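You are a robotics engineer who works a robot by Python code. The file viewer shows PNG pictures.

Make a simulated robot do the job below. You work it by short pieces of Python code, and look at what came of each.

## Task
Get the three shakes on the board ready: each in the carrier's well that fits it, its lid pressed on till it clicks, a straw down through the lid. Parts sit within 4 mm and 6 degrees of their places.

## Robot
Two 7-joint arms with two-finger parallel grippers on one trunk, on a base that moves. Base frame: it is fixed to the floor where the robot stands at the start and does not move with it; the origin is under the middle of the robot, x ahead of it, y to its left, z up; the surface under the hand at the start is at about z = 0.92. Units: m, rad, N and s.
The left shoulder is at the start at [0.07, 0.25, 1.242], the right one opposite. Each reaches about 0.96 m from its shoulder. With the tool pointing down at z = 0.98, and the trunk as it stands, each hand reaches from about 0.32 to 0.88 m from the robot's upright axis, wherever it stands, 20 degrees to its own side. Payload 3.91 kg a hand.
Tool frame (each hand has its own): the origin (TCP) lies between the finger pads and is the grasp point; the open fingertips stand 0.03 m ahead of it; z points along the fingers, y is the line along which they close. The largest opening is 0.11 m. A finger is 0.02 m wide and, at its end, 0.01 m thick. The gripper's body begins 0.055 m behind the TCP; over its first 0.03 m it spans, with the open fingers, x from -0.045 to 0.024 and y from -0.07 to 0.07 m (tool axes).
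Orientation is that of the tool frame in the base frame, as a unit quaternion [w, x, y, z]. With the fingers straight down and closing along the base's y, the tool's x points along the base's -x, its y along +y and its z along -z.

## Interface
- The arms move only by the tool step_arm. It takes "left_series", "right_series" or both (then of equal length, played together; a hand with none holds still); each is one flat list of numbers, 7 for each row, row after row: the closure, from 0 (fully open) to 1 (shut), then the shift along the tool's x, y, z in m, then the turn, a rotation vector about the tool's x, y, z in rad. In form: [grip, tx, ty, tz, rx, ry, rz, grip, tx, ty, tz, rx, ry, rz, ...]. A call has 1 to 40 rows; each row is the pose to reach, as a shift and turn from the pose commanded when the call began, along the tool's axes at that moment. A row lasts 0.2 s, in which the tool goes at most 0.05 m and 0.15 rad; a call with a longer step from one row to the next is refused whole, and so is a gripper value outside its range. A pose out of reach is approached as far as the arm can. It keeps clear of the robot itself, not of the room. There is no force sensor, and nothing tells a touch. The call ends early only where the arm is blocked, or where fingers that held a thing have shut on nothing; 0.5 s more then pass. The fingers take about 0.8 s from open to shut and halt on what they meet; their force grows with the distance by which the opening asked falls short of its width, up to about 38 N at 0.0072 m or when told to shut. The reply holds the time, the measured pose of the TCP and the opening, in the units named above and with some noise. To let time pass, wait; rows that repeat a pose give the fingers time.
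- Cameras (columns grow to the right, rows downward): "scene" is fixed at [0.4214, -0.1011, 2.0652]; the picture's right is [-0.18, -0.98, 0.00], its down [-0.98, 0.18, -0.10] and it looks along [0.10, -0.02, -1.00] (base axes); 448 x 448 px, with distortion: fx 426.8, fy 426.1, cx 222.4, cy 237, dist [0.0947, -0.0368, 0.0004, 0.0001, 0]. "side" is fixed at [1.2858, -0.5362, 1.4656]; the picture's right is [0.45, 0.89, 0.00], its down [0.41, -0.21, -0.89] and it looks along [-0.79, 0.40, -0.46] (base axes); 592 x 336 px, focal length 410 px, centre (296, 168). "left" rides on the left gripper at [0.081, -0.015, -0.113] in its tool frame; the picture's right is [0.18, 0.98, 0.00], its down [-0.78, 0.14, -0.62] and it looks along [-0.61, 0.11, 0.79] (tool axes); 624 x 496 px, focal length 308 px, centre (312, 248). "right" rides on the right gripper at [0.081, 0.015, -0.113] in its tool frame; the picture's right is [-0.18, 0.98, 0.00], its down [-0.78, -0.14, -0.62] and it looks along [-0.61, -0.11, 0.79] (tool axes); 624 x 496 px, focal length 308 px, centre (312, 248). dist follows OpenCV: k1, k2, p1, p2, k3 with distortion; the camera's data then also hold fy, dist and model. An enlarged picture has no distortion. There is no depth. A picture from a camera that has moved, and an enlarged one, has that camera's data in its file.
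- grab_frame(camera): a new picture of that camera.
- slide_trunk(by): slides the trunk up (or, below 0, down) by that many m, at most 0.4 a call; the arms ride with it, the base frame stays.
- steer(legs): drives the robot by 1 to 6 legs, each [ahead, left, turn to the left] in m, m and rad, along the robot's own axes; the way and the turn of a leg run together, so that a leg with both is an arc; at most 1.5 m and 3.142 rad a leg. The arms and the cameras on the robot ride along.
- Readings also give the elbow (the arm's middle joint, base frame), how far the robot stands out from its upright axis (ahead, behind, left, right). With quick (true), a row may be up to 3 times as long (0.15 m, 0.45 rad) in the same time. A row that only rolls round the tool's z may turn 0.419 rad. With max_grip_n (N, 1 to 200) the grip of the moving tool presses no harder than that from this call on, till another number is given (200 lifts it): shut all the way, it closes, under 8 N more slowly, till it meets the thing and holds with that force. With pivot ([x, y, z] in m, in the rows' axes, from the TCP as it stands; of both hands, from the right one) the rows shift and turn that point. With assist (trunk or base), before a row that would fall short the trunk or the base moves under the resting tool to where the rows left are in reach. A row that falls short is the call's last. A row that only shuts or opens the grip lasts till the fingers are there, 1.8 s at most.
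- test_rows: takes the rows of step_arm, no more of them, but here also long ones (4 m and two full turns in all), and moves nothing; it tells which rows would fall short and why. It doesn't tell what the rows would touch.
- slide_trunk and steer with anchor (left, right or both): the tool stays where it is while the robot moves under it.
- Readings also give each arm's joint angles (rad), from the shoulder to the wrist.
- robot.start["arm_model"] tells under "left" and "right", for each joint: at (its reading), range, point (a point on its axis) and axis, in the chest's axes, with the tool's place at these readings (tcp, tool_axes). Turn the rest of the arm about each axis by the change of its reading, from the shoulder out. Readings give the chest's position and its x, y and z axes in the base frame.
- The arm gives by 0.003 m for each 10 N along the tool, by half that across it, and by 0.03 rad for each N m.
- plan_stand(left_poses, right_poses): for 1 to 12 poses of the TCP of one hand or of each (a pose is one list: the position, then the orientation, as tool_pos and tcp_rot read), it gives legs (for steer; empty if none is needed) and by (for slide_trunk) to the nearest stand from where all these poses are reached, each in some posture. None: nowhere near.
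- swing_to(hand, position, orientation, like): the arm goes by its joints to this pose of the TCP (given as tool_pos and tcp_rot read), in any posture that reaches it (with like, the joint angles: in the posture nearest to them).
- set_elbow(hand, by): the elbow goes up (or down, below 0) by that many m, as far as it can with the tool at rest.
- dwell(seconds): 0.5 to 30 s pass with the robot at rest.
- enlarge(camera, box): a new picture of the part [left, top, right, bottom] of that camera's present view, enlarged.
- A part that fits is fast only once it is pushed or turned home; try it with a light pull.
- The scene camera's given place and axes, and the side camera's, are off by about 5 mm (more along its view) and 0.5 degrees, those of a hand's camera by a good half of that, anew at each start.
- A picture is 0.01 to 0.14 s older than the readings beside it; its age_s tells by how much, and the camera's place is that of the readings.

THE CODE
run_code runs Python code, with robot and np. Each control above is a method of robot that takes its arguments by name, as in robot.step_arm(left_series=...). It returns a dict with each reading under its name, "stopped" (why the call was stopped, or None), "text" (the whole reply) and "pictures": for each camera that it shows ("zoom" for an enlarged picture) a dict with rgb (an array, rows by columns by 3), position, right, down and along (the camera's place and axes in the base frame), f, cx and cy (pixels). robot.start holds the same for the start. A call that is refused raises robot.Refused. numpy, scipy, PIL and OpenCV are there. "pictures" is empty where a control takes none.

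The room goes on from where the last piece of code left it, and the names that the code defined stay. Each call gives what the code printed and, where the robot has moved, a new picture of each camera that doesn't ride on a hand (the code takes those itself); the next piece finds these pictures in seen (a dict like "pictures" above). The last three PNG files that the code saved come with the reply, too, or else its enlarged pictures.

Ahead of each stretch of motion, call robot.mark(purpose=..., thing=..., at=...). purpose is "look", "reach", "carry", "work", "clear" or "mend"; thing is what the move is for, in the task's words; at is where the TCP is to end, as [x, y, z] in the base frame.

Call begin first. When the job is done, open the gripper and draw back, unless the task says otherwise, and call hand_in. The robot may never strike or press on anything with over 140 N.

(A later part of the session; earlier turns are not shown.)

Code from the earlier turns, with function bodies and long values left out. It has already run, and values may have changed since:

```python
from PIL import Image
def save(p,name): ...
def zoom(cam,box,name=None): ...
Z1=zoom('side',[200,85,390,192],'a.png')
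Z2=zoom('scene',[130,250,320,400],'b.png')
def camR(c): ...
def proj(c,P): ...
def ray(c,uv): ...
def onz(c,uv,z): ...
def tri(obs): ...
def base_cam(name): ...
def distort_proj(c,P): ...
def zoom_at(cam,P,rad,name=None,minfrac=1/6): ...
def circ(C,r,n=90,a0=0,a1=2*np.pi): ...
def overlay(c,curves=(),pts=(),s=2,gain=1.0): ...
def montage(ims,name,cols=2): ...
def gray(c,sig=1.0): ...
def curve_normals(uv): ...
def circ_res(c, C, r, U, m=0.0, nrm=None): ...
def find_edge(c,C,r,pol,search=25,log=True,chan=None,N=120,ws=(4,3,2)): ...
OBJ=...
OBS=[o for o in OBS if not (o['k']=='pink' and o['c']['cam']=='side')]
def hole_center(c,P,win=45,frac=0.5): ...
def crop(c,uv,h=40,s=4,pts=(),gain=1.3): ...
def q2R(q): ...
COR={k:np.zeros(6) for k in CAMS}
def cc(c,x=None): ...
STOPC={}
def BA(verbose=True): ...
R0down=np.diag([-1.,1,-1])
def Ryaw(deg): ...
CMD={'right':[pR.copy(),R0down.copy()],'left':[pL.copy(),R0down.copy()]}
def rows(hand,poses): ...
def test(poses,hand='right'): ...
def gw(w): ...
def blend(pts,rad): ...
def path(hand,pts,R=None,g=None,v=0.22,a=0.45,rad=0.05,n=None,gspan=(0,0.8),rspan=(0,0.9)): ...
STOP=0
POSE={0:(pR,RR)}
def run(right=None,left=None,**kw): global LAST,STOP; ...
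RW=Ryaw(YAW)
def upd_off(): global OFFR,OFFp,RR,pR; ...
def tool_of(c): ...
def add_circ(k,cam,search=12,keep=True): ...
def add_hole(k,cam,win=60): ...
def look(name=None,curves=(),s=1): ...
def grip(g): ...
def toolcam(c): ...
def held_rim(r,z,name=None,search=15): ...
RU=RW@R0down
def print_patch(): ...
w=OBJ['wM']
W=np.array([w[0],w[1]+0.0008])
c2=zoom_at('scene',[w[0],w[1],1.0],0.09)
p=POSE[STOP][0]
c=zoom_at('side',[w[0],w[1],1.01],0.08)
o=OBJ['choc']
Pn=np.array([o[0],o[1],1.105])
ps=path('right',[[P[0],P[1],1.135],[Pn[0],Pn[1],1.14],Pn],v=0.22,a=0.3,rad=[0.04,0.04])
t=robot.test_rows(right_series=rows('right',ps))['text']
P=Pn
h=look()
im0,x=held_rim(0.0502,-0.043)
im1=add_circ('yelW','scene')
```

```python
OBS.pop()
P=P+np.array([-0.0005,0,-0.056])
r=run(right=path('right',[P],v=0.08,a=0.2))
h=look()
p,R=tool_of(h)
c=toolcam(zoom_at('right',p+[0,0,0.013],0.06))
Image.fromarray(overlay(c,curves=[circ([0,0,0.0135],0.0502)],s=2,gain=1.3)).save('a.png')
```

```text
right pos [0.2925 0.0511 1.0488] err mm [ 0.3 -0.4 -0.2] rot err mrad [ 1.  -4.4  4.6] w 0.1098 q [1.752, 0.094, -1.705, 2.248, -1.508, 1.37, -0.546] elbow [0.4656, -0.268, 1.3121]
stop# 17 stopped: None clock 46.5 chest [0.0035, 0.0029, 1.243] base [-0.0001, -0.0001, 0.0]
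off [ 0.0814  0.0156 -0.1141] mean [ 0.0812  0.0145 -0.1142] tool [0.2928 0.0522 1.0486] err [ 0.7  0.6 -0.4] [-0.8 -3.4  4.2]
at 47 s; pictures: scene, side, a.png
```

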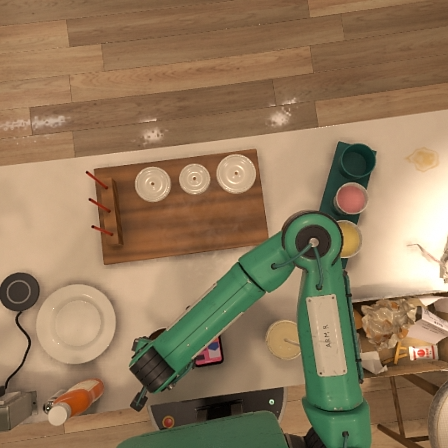

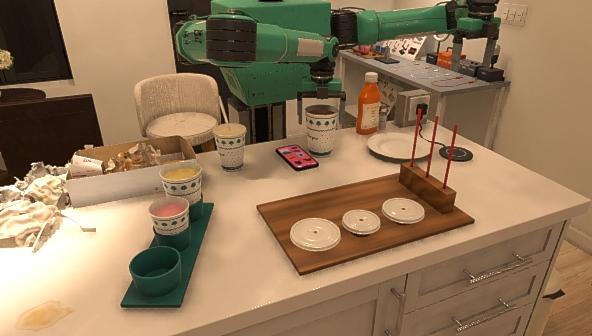

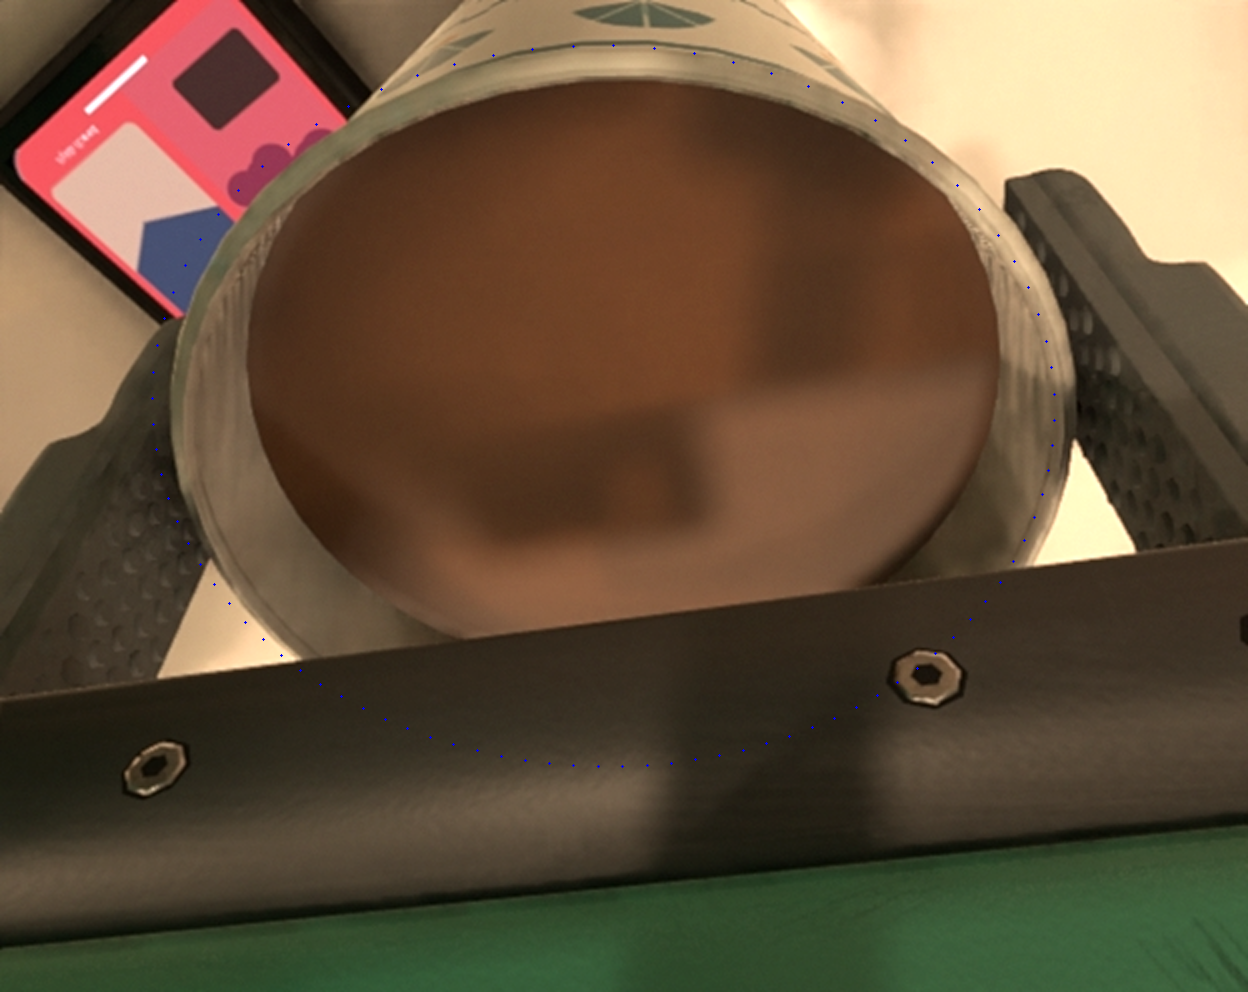

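```python
P=P+RU@np.array([0.0003,0.0018,0])
r=run(right=[(gw(0.107),P,RW),(gw(0.102),P,RW),(1.0,P,RW)])
def rimshot(r_,z=0.0135):
    c=zoom('right',[170,90,450,312]); c['cam']='right'
    return overlay(toolcam(c),curves=[circ([0,0,z],r_)],s=1,gain=1.3)
im0=rimshot(0.0502)
w=OBJ['wL']
robot.mark(purpose='carry',thing='large brown shake',at=[float(w[0]),float(w[1]),1.06])
r=run(right=path('right',[P+[0,0,0.025]],v=0.04,a=0.08))
h=look()
im1=rimshot(0.0502)
c=zoom_at('side',P-[0,0,0.03],0.10)
montage([im0,im1,overlay(c,s=1,gain=1.4)],'a.png')
```

```text
right pos [0.2932 0.0543 1.0483] err mm [-0.   1.3 -0.7] rot err mrad [-4.8 -3.   2.6] w 0.0808 q [1.752, 0.091, -1.702, 2.239, -1.501, 1.374, -0.553] elbow [0.4635, -0.2678, 1.3134]
stop# 18 stopped: None clock 48.0 chest [0.0035, 0.003, 1.2431] base [-0.0001, -0.0001, 0.0]
right pos [0.2941 0.0531 1.0731] err mm [ 0.9  0.1 -0.9] rot err mrad [-1.9  0.5  2.6] w 0.0766 q [1.782, 0.103, -1.648, 2.236, -1.436, 1.4, -0.569] elbow [0.4612, -0.2713, 1.3279]
stop# 19 stopped: None clock 49.7 chest [0.0037, 0.0029, 1.243] base [-0.0001, -0.0001, 0.0]
off [ 0.081   0.0143 -0.113 ] mean [ 0.0812  0.0145 -0.1141] tool [0.2942 0.0528 1.072 ] err [ 0.9 -0.2 -2. ] [-0.9  2.1  3.6]
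at 50 s; pictures: scene, side, a.png
```

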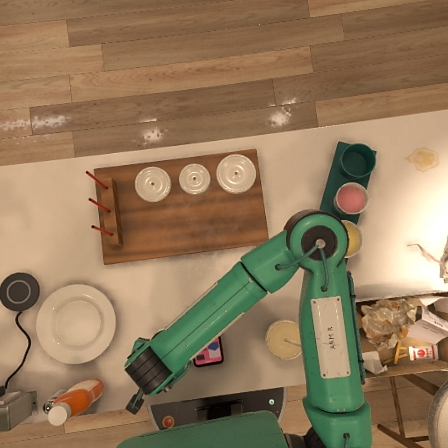

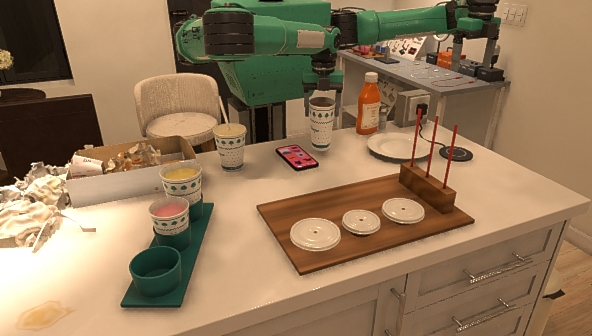

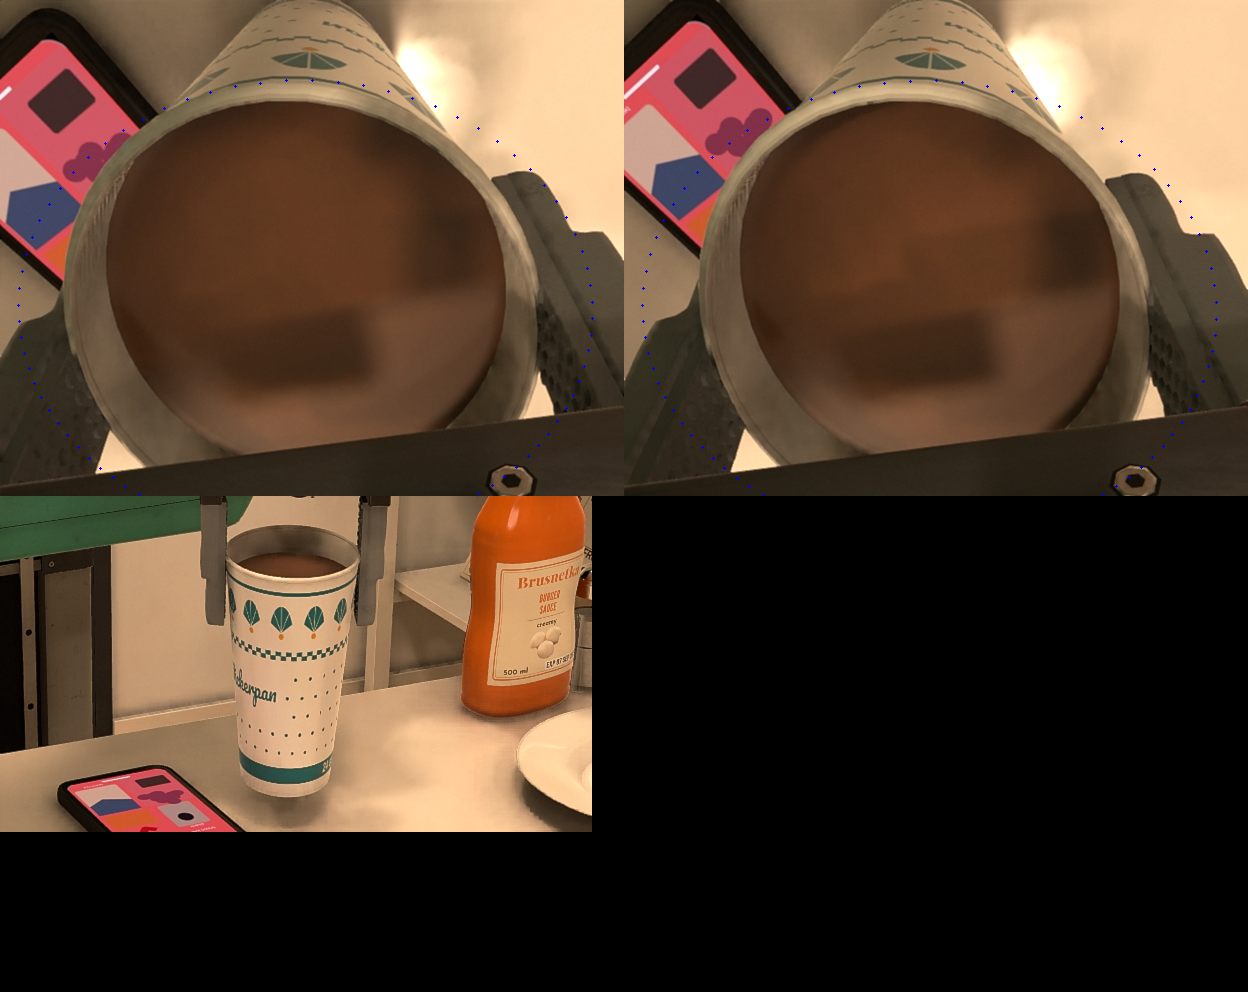

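```python
robot.mark(purpose='mend',thing='large brown shake',at=P.tolist())
ps=path('right',[P+[0,0,0.0005]],v=0.04,a=0.1)
P=ps[-1][1]
ps+=[(1.0,P,RW),(gw(0.08),P,RW),(gw(0.095),P,RW),(0,P,RW)]
r=run(right=ps)
h=look()
im1=rimshot(0.0502)
c=zoom_at('side',P-[0,0,0.05],0.10)
montage([im1,h['rgb'],overlay(c,s=1,gain=1.4)],'a.png')
```

```text
right pos [0.2938 0.0524 1.0493] err mm [ 0.6 -0.6 -0.2] rot err mrad [0.  0.  0.2] w 0.1099 q [1.759, 0.093, -1.703, 2.239, -1.496, 1.367, -0.555] elbow [0.4659, -0.2682, 1.3168]
stop# 20 stopped: None clock 52.2 chest [0.0037, 0.0026, 1.2416] base [-0.0001, -0.0001, 0.0]
off [ 0.0819  0.0158 -0.1142] mean [ 0.0813  0.0145 -0.1142] tool [0.2937 0.0538 1.0493] err [ 0.5  0.8 -0.2] [0.8 1.2 2.9]
at 52 s; pictures: scene, side, a.png
```

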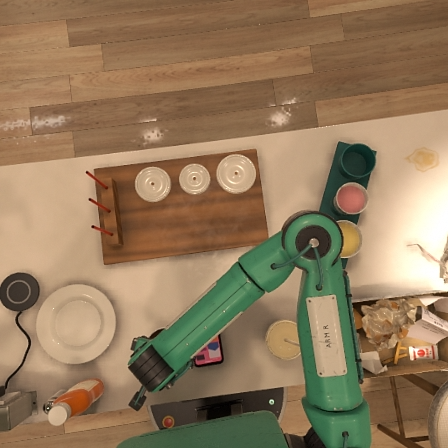

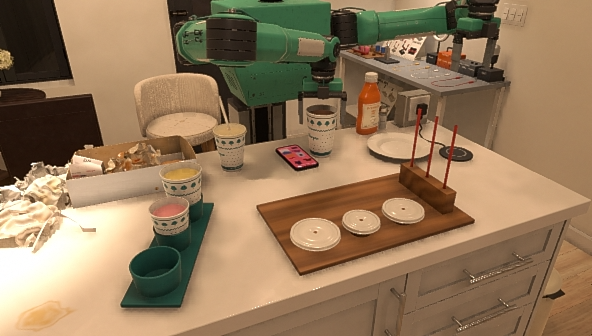

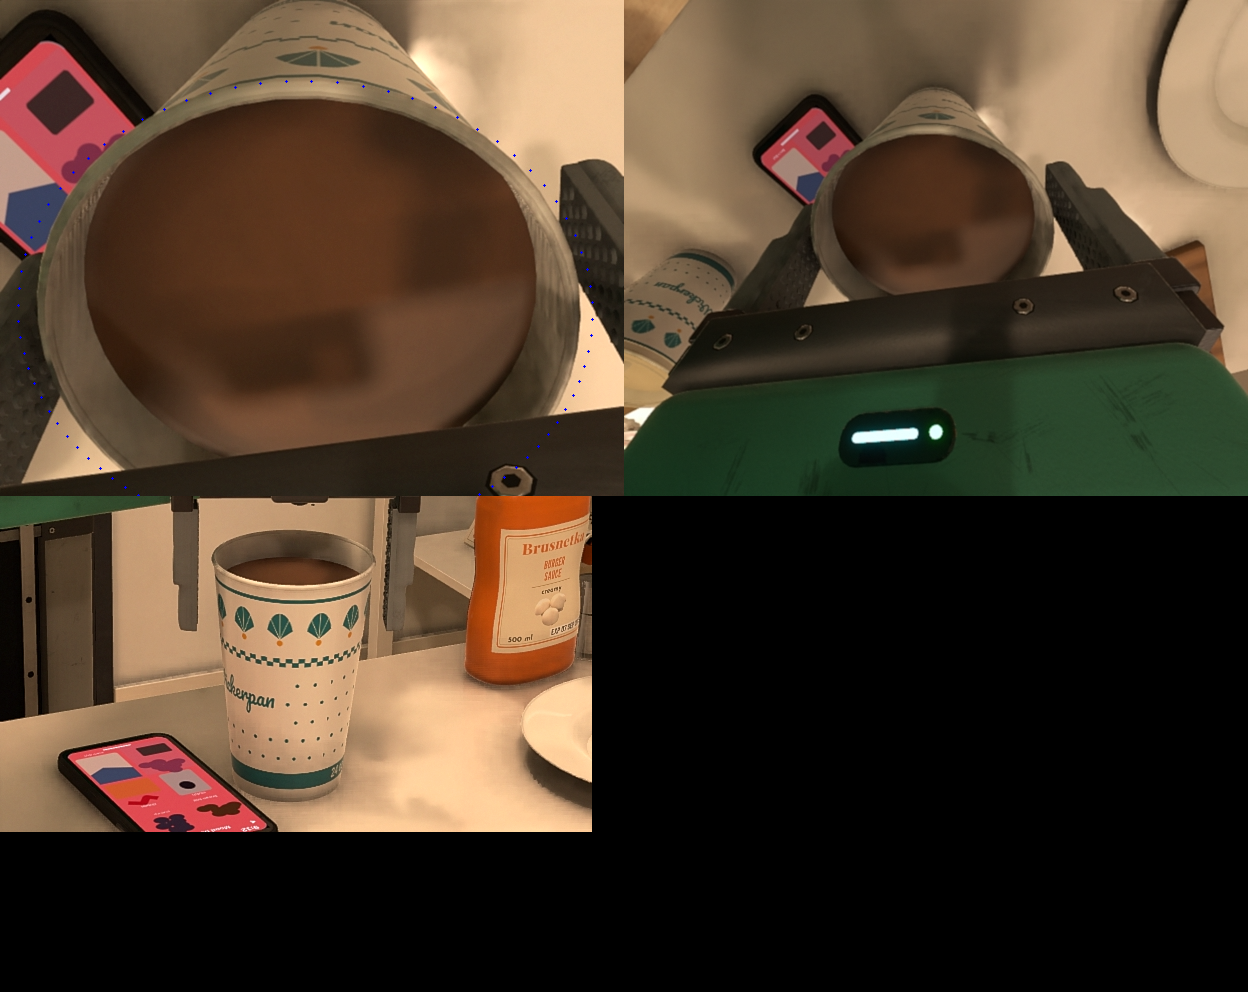

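```python
im0=rimshot(0.0502)
r=robot.dwell(seconds=2.0); print(r['clock'])
im1=rimshot(0.0502)
montage([im0,im1],'a.png')
```

```text
54.2
at 54 s; pictures: scene, side, a.png
```

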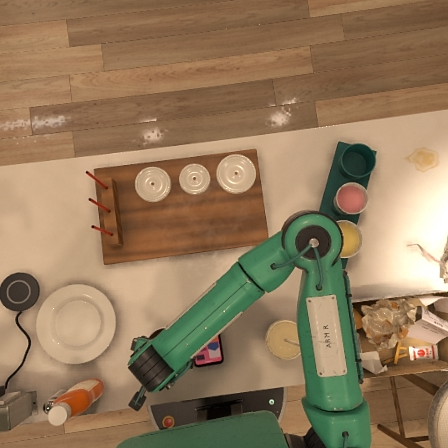

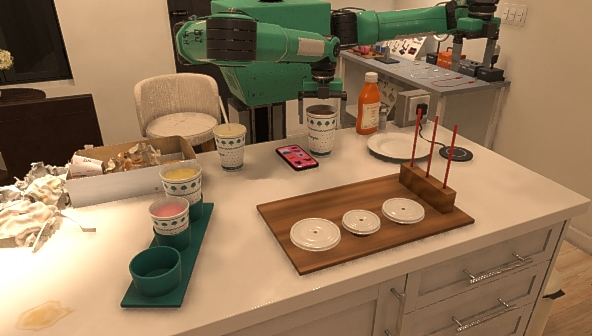

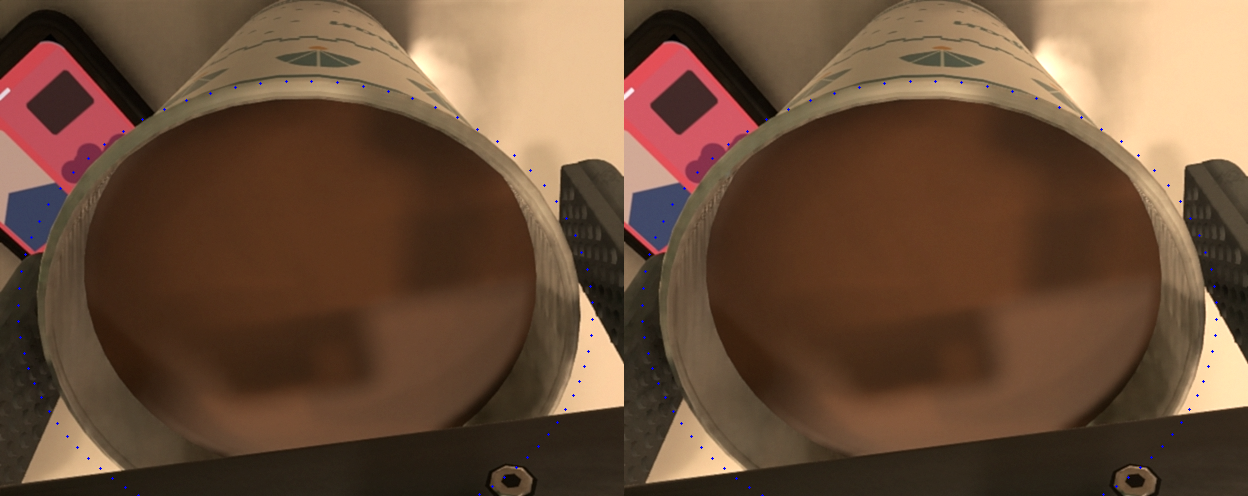

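```python
P=P+RU@np.array([0,0.0005,0])
robot.mark(purpose='mend',thing='large brown shake',at=P.tolist())
r=run(right=[(gw(0.103),P,RW),(gw(0.097),P,RW),(1.0,P,RW)],max_grip_n=20)
im0=rimshot(0.0502)
montage([im1,im0],'a.png')
```

```text
right pos [0.2936 0.0528 1.0492] err mm [ 0.1 -0.7 -0.3] rot err mrad [-2.4 -1.5  0.2] w 0.0858 q [1.759, 0.091, -1.703, 2.238, -1.496, 1.368, -0.553] elbow [0.4644, -0.2663, 1.3134]
stop# 21 stopped: None clock 56.1 chest [0.0037, 0.0025, 1.2416] base [-0.0001, -0.0001, 0.0]
at 56 s; pictures: scene, side, a.png
```

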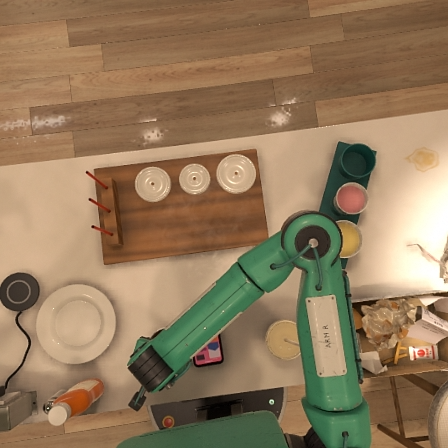

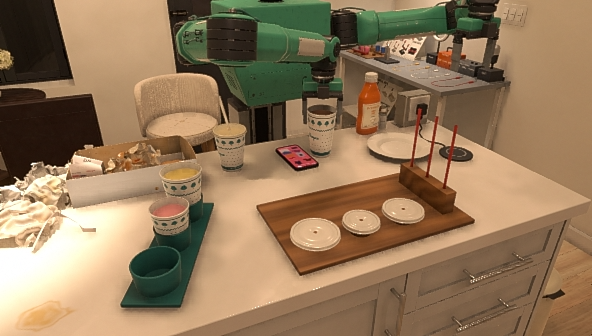

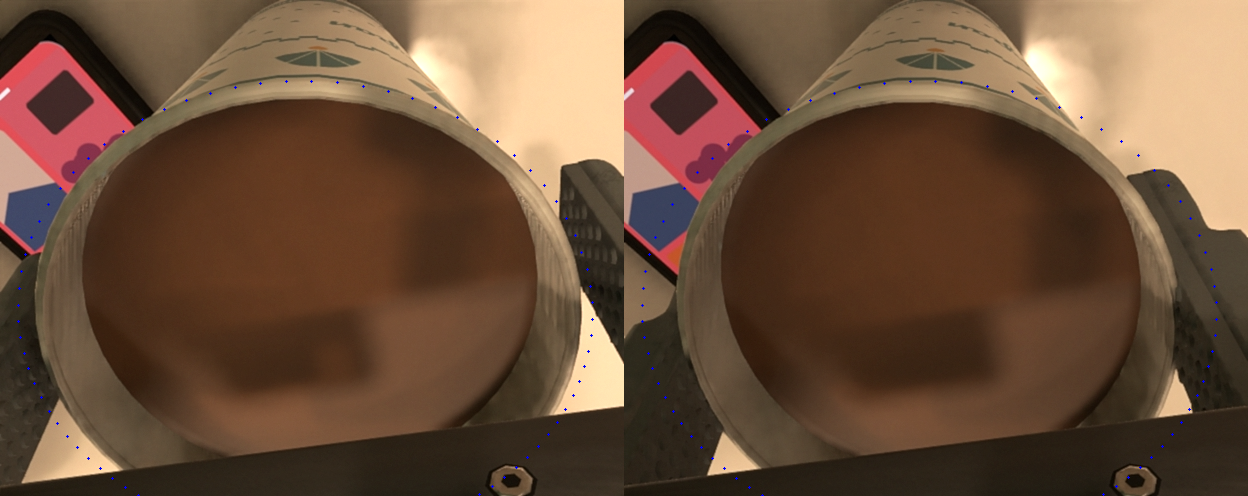

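```python
robot.mark(purpose='carry',thing='large brown shake',at=[float(w[0]),float(w[1]),1.06])
r=run(right=path('right',[P+[0,0,0.012]],v=0.03,a=0.08))
h=look()
im1=rimshot(0.0502)
c=zoom_at('side',P-[0,0,0.05],0.10)
montage([im0,im1,overlay(c,s=1,gain=1.4)],'a.png')
```

```text
right pos [0.2945 0.0532 1.0599] err mm [ 1.  -0.3 -1.6] rot err mrad [-2.9 -3.4  2.6] w 0.0815 q [1.775, 0.093, -1.677, 2.236, -1.468, 1.382, -0.559] elbow [0.4626, -0.2662, 1.3209]
stop# 22 stopped: None clock 57.4 chest [0.004, 0.0025, 1.2416] base [-0.0001, -0.0001, 0.0]
off [ 0.0822  0.0144 -0.114 ] mean [ 0.0813  0.0145 -0.1141] tool [0.2936 0.0535 1.0598] err [ 0.2  0.  -1.7] [-3.  -3.9  2. ]
at 57 s; pictures: scene, side, a.png
```

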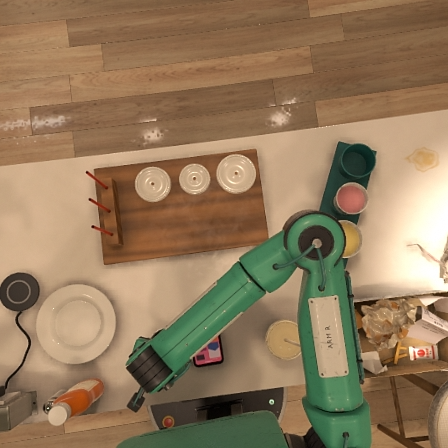

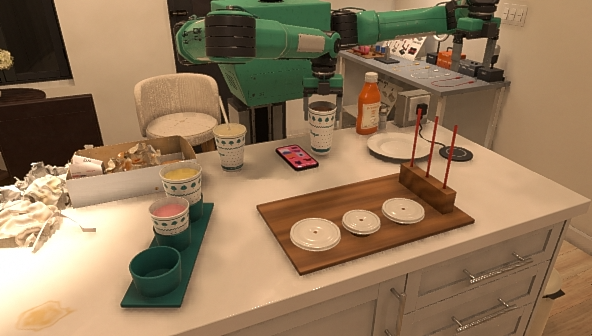

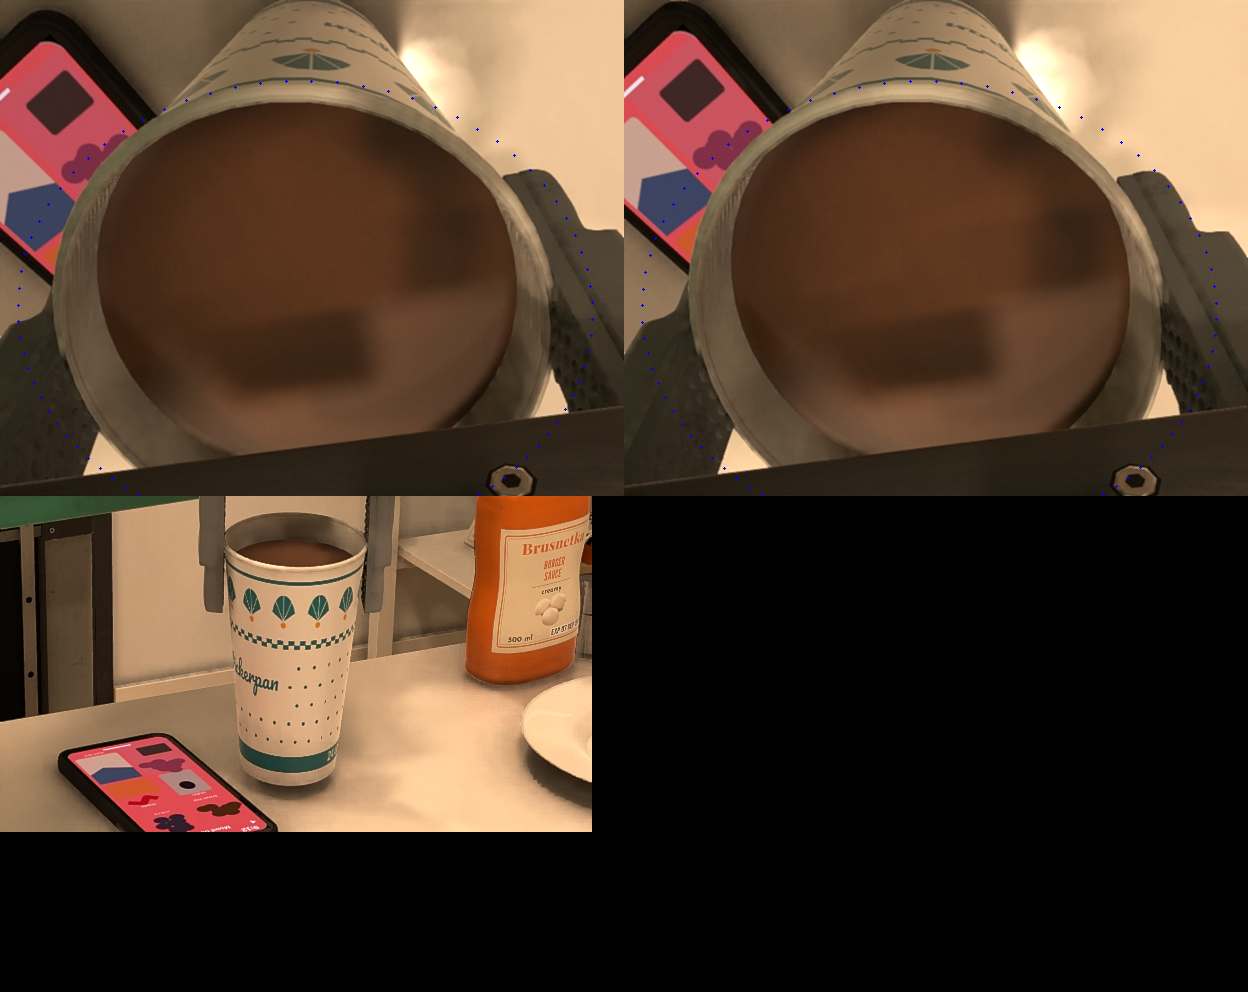

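```python
r=run(right=grip(1.0)*3,max_grip_n=12)
im0=rimshot(0.0502)
r=robot.dwell(seconds=0.8); print(r['right_gripper_width'],r['clock'])
im2=rimshot(0.0502)
c=zoom_at('side',P-[0,0,0.05],0.10)
montage([im1,im0,im2,overlay(c,s=1,gain=1.4)],'a.png')
```

```text
right pos [0.2948 0.0529 1.0603] err mm [ 1.3 -0.6 -1.2] rot err mrad [ 3.  -4.8  2.6] w 0.083 q [1.775, 0.098, -1.677, 2.239, -1.471, 1.379, -0.559] elbow [0.4605, -0.2706, 1.3213]
stop# 23 stopped: None clock 58.5 chest [0.0039, 0.0026, 1.2416] base [-0.0001, -0.0001, 0.0]
0.0832 59.3
at 59 s; pictures: scene, side, a.png
```

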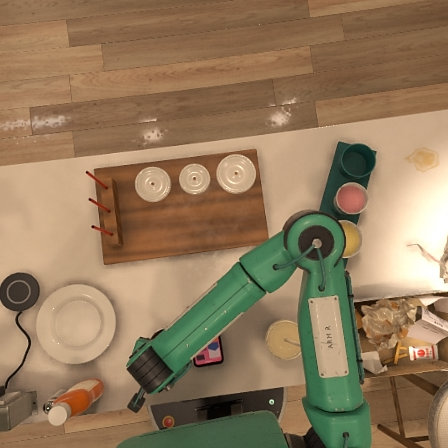

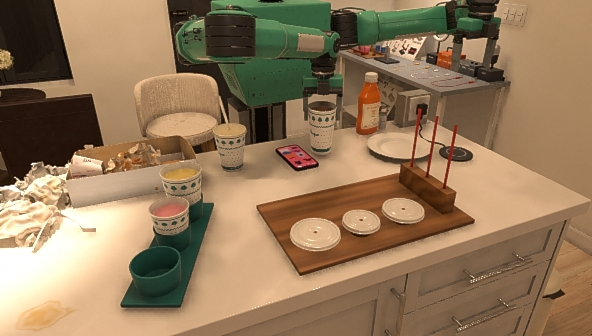

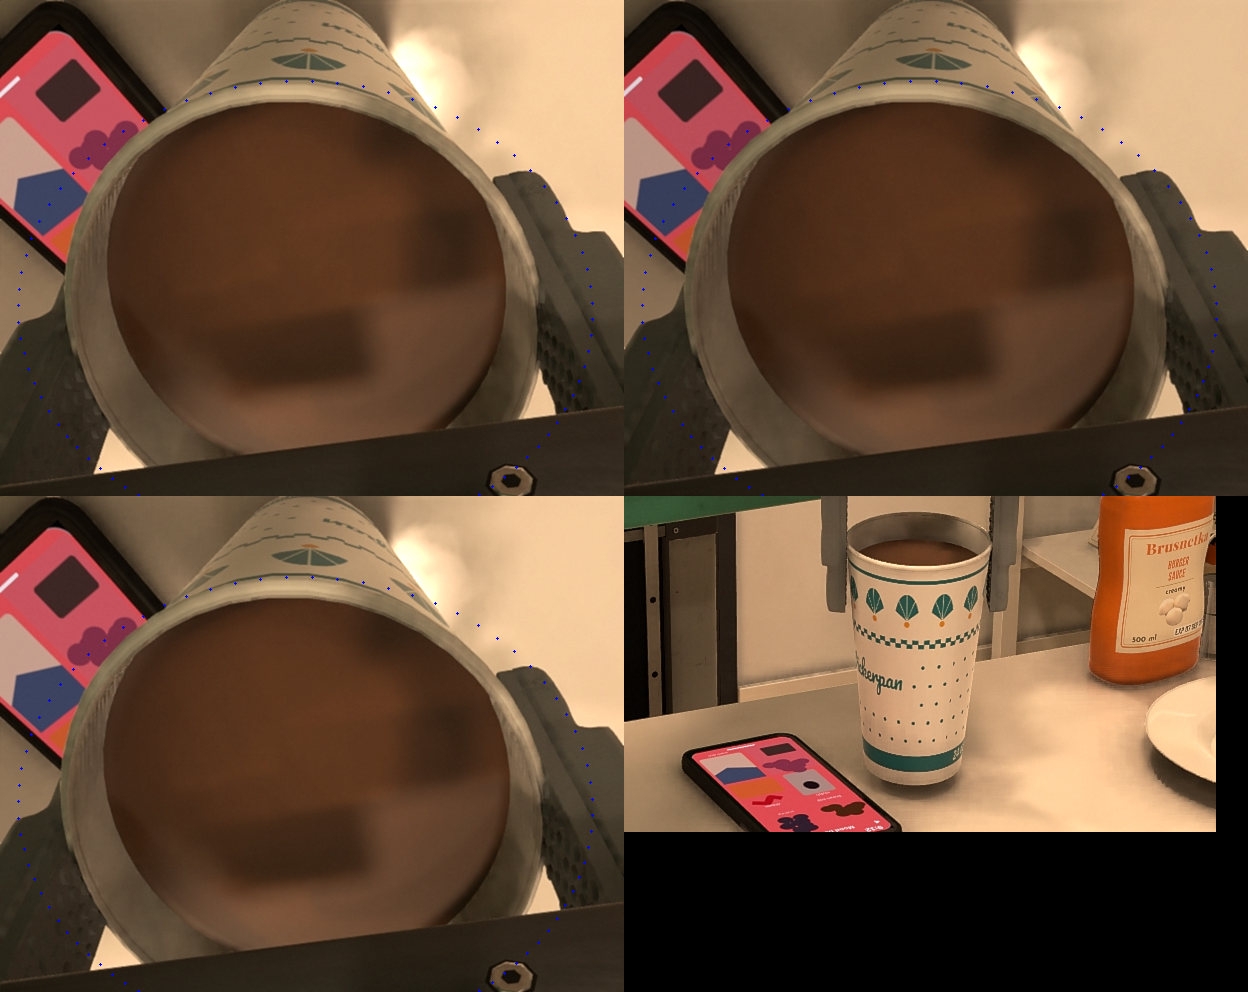

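```python
W=np.array([w[0],w[1]+0.0008])
ps=path('right',[[0.44,0.04,1.08],[0.555,-0.2,1.095],[0.70,-0.40,1.135],[*W,1.135],[*W,1.123]],v=0.13,a=0.13,rad=[0.08,0.08,0.05,0.015])
print(len(ps)); t=robot.test_rows(right_series=rows('right',ps))['text']; print(t); assert t.startswith('every')
r=run(right=ps)
h=look()
im0=rimshot(0.0502)
c=zoom_at('side',[w[0],w[1],1.04],0.11); c2=zoom_at('scene',[w[0],w[1],1.0],0.09)
p=POSE[STOP][0]
montage([im0,overlay(cc(h),curves=[circ(w[:3],w[3],40)],s=1)]+[overlay(cc(c),curves=[circ(w[:3],w[3],40),circ([w[0],w[1],p[2]-0.129],.033,40)],s=1,gain=1.4) for c in (c,c2)],'a.png')
```

```text
35
every row is in reach
right pos [ 0.6644 -0.5011  1.1223] err mm [-0.1 -0.5 -0.7] rot err mrad [ 3.  -4.8  2.6] w 0.0832 q [1.796, 1.002, -1.735, 1.267, -1.463, 1.625, -2.421] elbow [0.3, -0.5783, 1.287]
stop# 24 stopped: None clock 67.2 chest [0.0059, -0.0005, 1.2415] base [-0.0001, -0.0001, 0.0]
off [ 0.0801  0.0154 -0.1142] mean [ 0.0812  0.0146 -0.1142] tool [ 0.6658 -0.5009  1.1224] err [ 1.3 -0.2 -0.6] [ 4.3 -3.9  3.7]
at 67 s; pictures: scene, side, a.png
```

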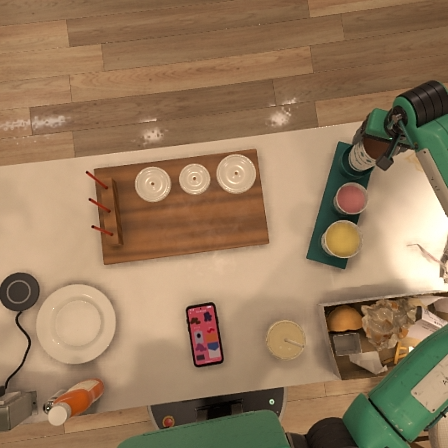

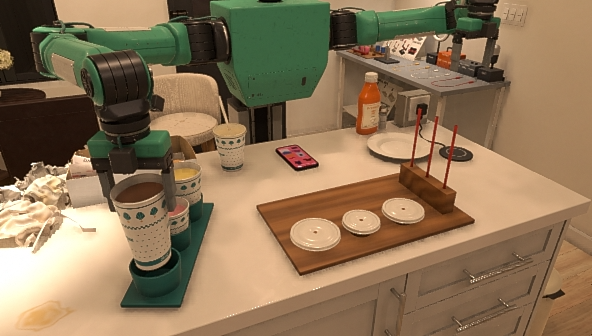

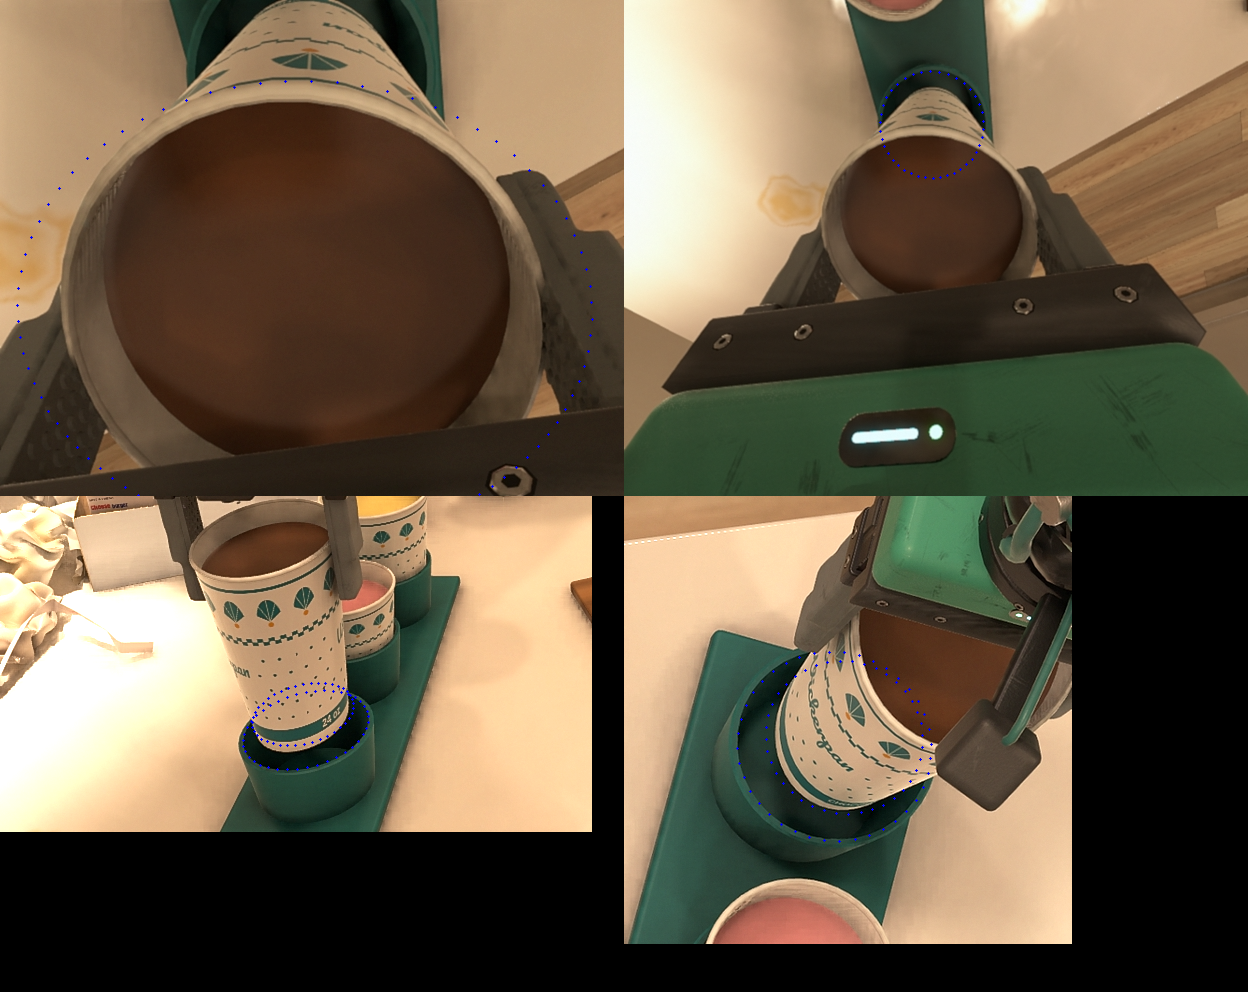

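```python
P=np.array([*W,1.0612])+RU@np.array([-0.0013,0.0006,0])
r=run(right=path('right',[P],v=0.06,a=0.12))
im0=rimshot(0.0502)
assert r['stopped'] is None and abs(r['right_tool_pos'][2]-1.0605)<0.003
robot.mark(purpose='clear',thing='large brown shake',at=P.tolist())
r=run(right=grip(0.0))
h=look()
im1=rimshot(0.0502)
c=zoom_at('side',[w[0],w[1],1.01],0.10)
montage([im0,im1,overlay(cc(c),curves=[circ(w[:3],w[3]+0.003,40),circ([w[0],w[1],1.073],.0502,40)],s=1,gain=1.4)],'a.png')
```

```text
right pos [ 0.6641 -0.4983  1.0611] err mm [ 0.5  1.2 -0.1] rot err mrad [ 3.  -4.8  2.6] w 0.0832 q [1.702, 1.016, -1.744, 1.297, -1.489, 1.522, -2.407] elbow [0.2955, -0.5781, 1.2692]
stop# 25 stopped: None clock 69.1 chest [0.0058, -0.0004, 1.2415] base [-0.0001, -0.0001, 0.0]
right pos [ 0.6633 -0.4989  1.06  ] err mm [-0.3  0.6 -1.2] rot err mrad [ 1.  -4.4  4.6] w 0.1103 q [1.7, 1.014, -1.744, 1.295, -1.489, 1.522, -2.409] elbow [0.297, -0.577, 1.2661]
stop# 26 stopped: None clock 69.9 chest [0.0054, -0.0002, 1.2415] base [-0.0001, -0.0001, 0.0]
off [ 0.0812  0.0143 -0.1152] mean [ 0.0812  0.0146 -0.1142] tool [ 0.6632 -0.4992  1.0609] err [-0.4  0.4 -0.3] [ 2.6 -2.9  3.4]
at 70 s; pictures: scene, side, a.png
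```

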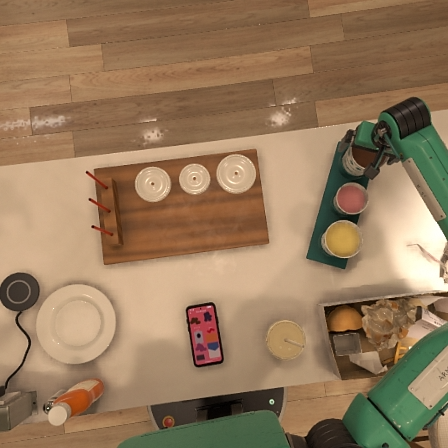

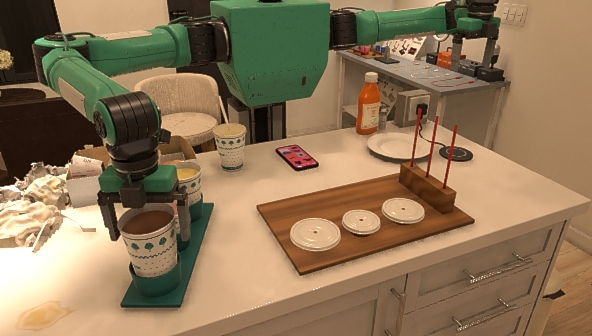

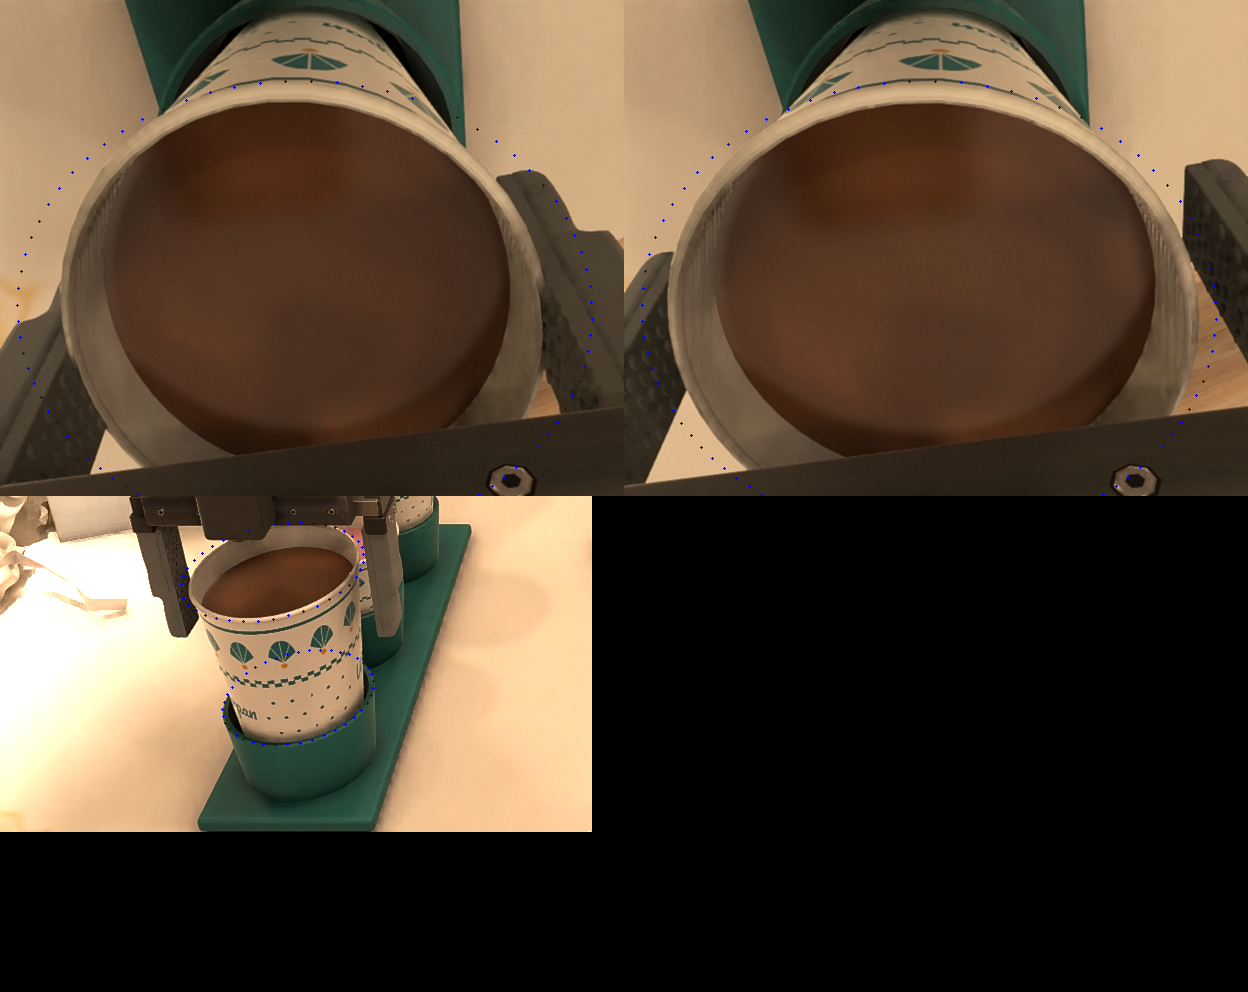

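```python
ims=[]
for k,r1,r2 in [('hS',0.0405,0.0417),('hL',0.0515,0.0527)]:
    o=OBJ[k]
    for ob in OBS:
        if ob['k']==k and (ob['c']['cam']=='side' or (ob['c']['cam']=='right' and ob['stop']==3)):
            ims.append(overlay(cc(ob['c'],COR[ob['c']['cam']]+(STOPC[3] if ob['stop']==3 else 0)),curves=[circ(o+[0,0,-0.001],r1,50),circ(o+[0,0,-0.009],r2,50)],s=1,gain=1.2))
montage(ims,'a.png')
ob=[ob for ob in OBS if ob['k']=='hS' and ob['c']['cam']=='side'][0]; o=OBJ['hS']
Image.fromarray(overlay(cc(ob['c']),curves=[circ(o+[0,0,-0.001],.0405,50),circ(o+[0,0,-0.009],.0417,50)],s=4,gain=1.4)[350:1200,550:1750]).save('b.png')
```

```text
at 70 s; pictures: a.png, b.png
```

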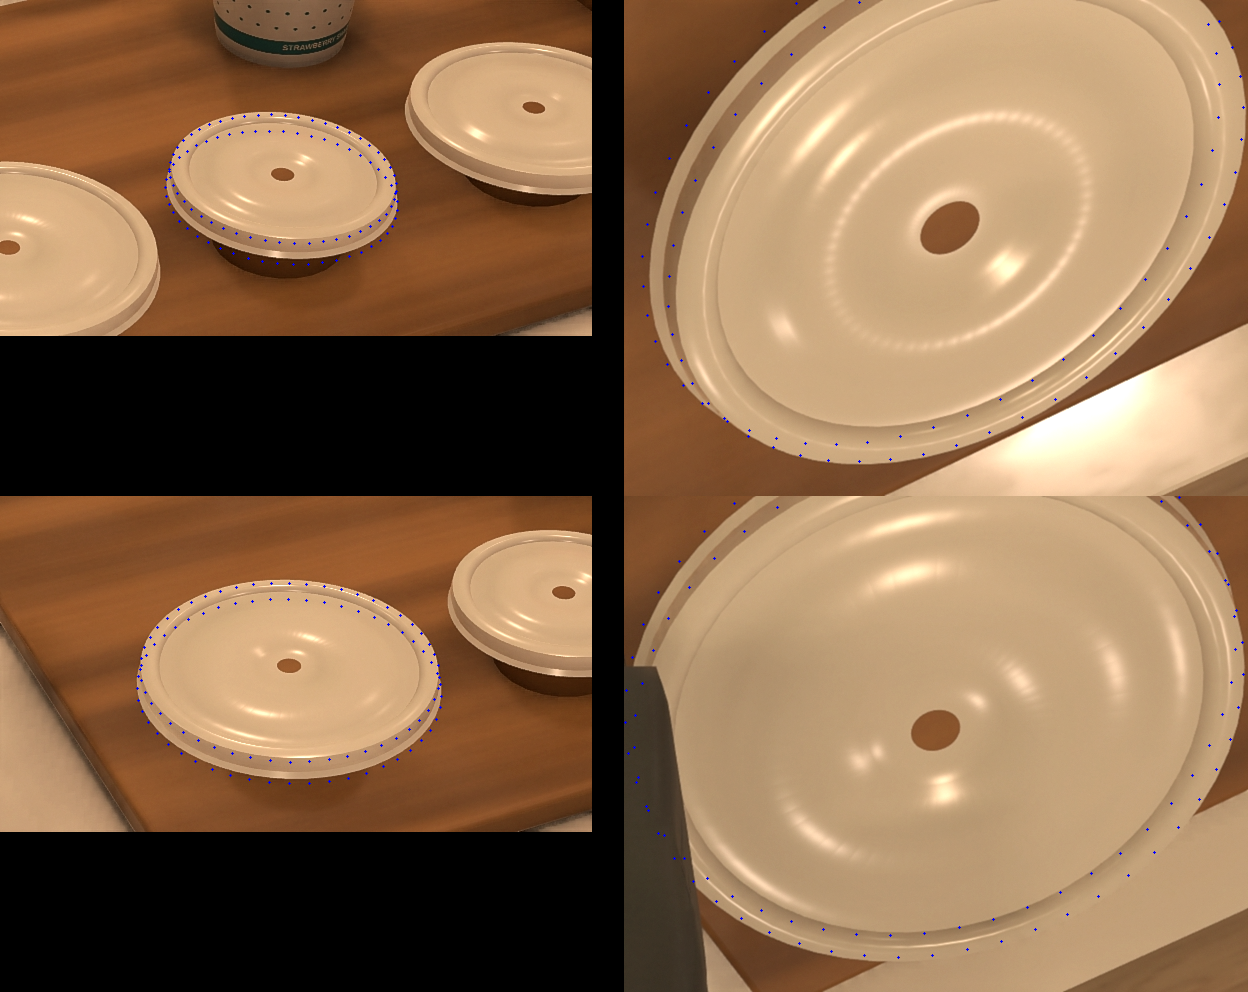

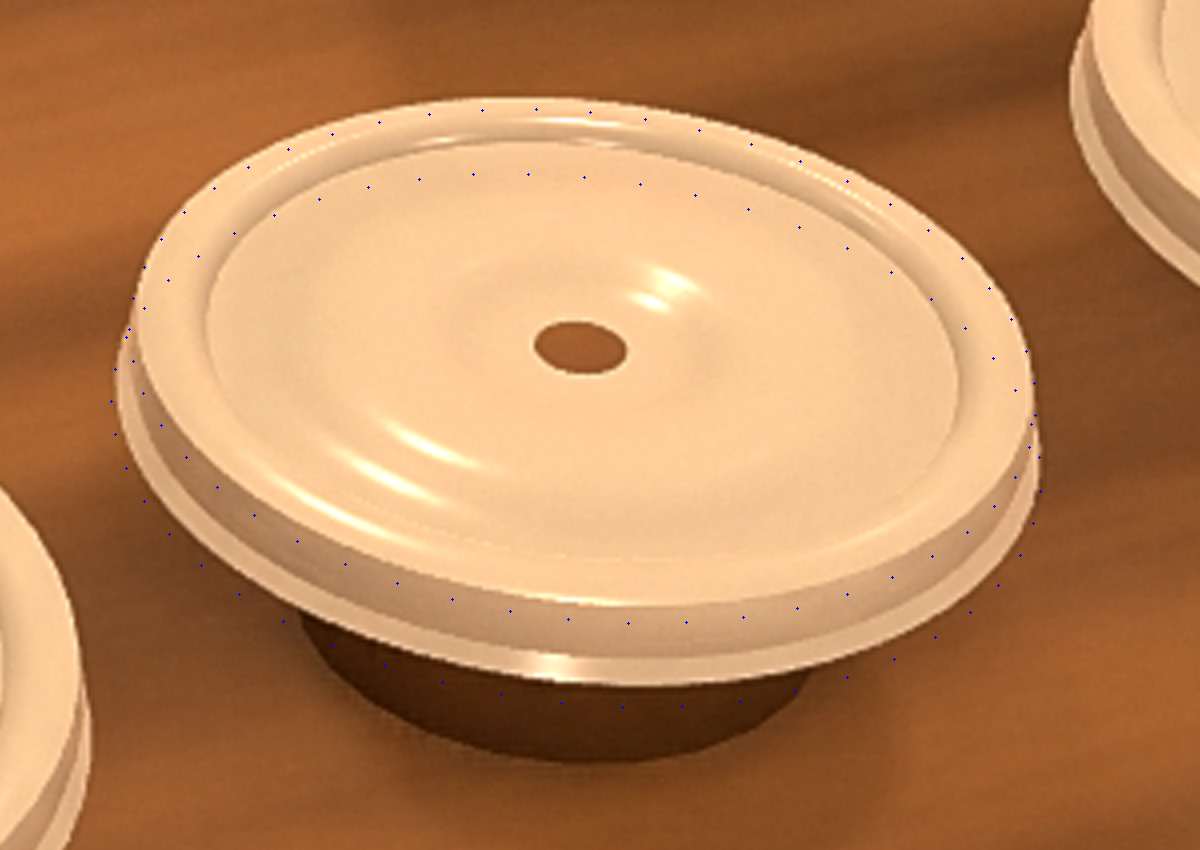

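```python
RL_=Ryaw(-47); RUL=RL_@R0down
o=OBJ['hS']; Pn=np.array([o[0],o[1],0.976])
robot.mark(purpose='reach',thing='small lid',at=Pn.tolist())
ps=path('right',[[P[0],P[1],1.155],[0.675,-0.38,1.14],[Pn[0],Pn[1],1.05],Pn],R=RL_,g=gw(0.098),gspan=(0.3,0.7),rspan=(0.15,0.8),v=0.22,a=0.3,rad=[0.04,0.06,0.04])
t=robot.test_rows(right_series=rows('right',ps))['text']; print(t); assert t.startswith('every')
r=run(right=ps); P=Pn
h=look()
def lid_in_hand(r2,z=-0.0155):
    p,R=tool_of(base_cam('right')); c=toolcam(zoom_at('right',p+[0,0,z],r2*1.15))
    uv,st=hole_center(c,[0,0,z],win=60); H=onz(c,uv,z); print('hole in hand at assumed z',np.round(H*1000,1),'size',st[2:4],'px',uv)
    return overlay(c,curves=[circ(H+[0,0,0.0005],r2-0.0013,40),circ(H+[0,0,-0.007],r2,40)],pts=[uv],s=1,gain=1.3),H
im0,H=lid_in_hand(0.0413,0.9605-r['right_tool_pos'][2])
OBJ['chocW']=np.array([w[0],w[1],1.073,0.0502])
ims=[im0]
for k in ('chocW','pinkW','yelW'): 
    c=zoom_at('scene',OBJ[k][:3],0.07); ims.append(overlay(cc(c),curves=[circ(OBJ[k][:3],OBJ[k][3],50)],s=1))
montage(ims,'a.png')
```

```text
every row is in reach
right pos [ 0.6995 -0.0798  0.9761] err mm [ 0.6 -1.5  0.1] rot err mrad [-1.8  0.8 -0.5] w 0.0981 q [1.571, 0.314, -1.772, 1.232, -1.506, 1.381, -1.407] elbow [0.4571, -0.3571, 1.2378]
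stop# 27 stopped: None clock 74.5 chest [0.0053, 0.0016, 1.2404] base [-0.0001, -0.0001, 0.0]
off [ 0.0822  0.0139 -0.1146] mean [ 0.0813  0.0145 -0.1142] tool [ 0.6984 -0.0795  0.9765] err [-0.5 -1.2  0.5] [-2.7  1.2 -1.6]
hole in hand at assumed z [ -1.3   0.  -15.6] size [45 39] px [299.1214 234.9507]
at 75 s; pictures: scene, side, a.png
```

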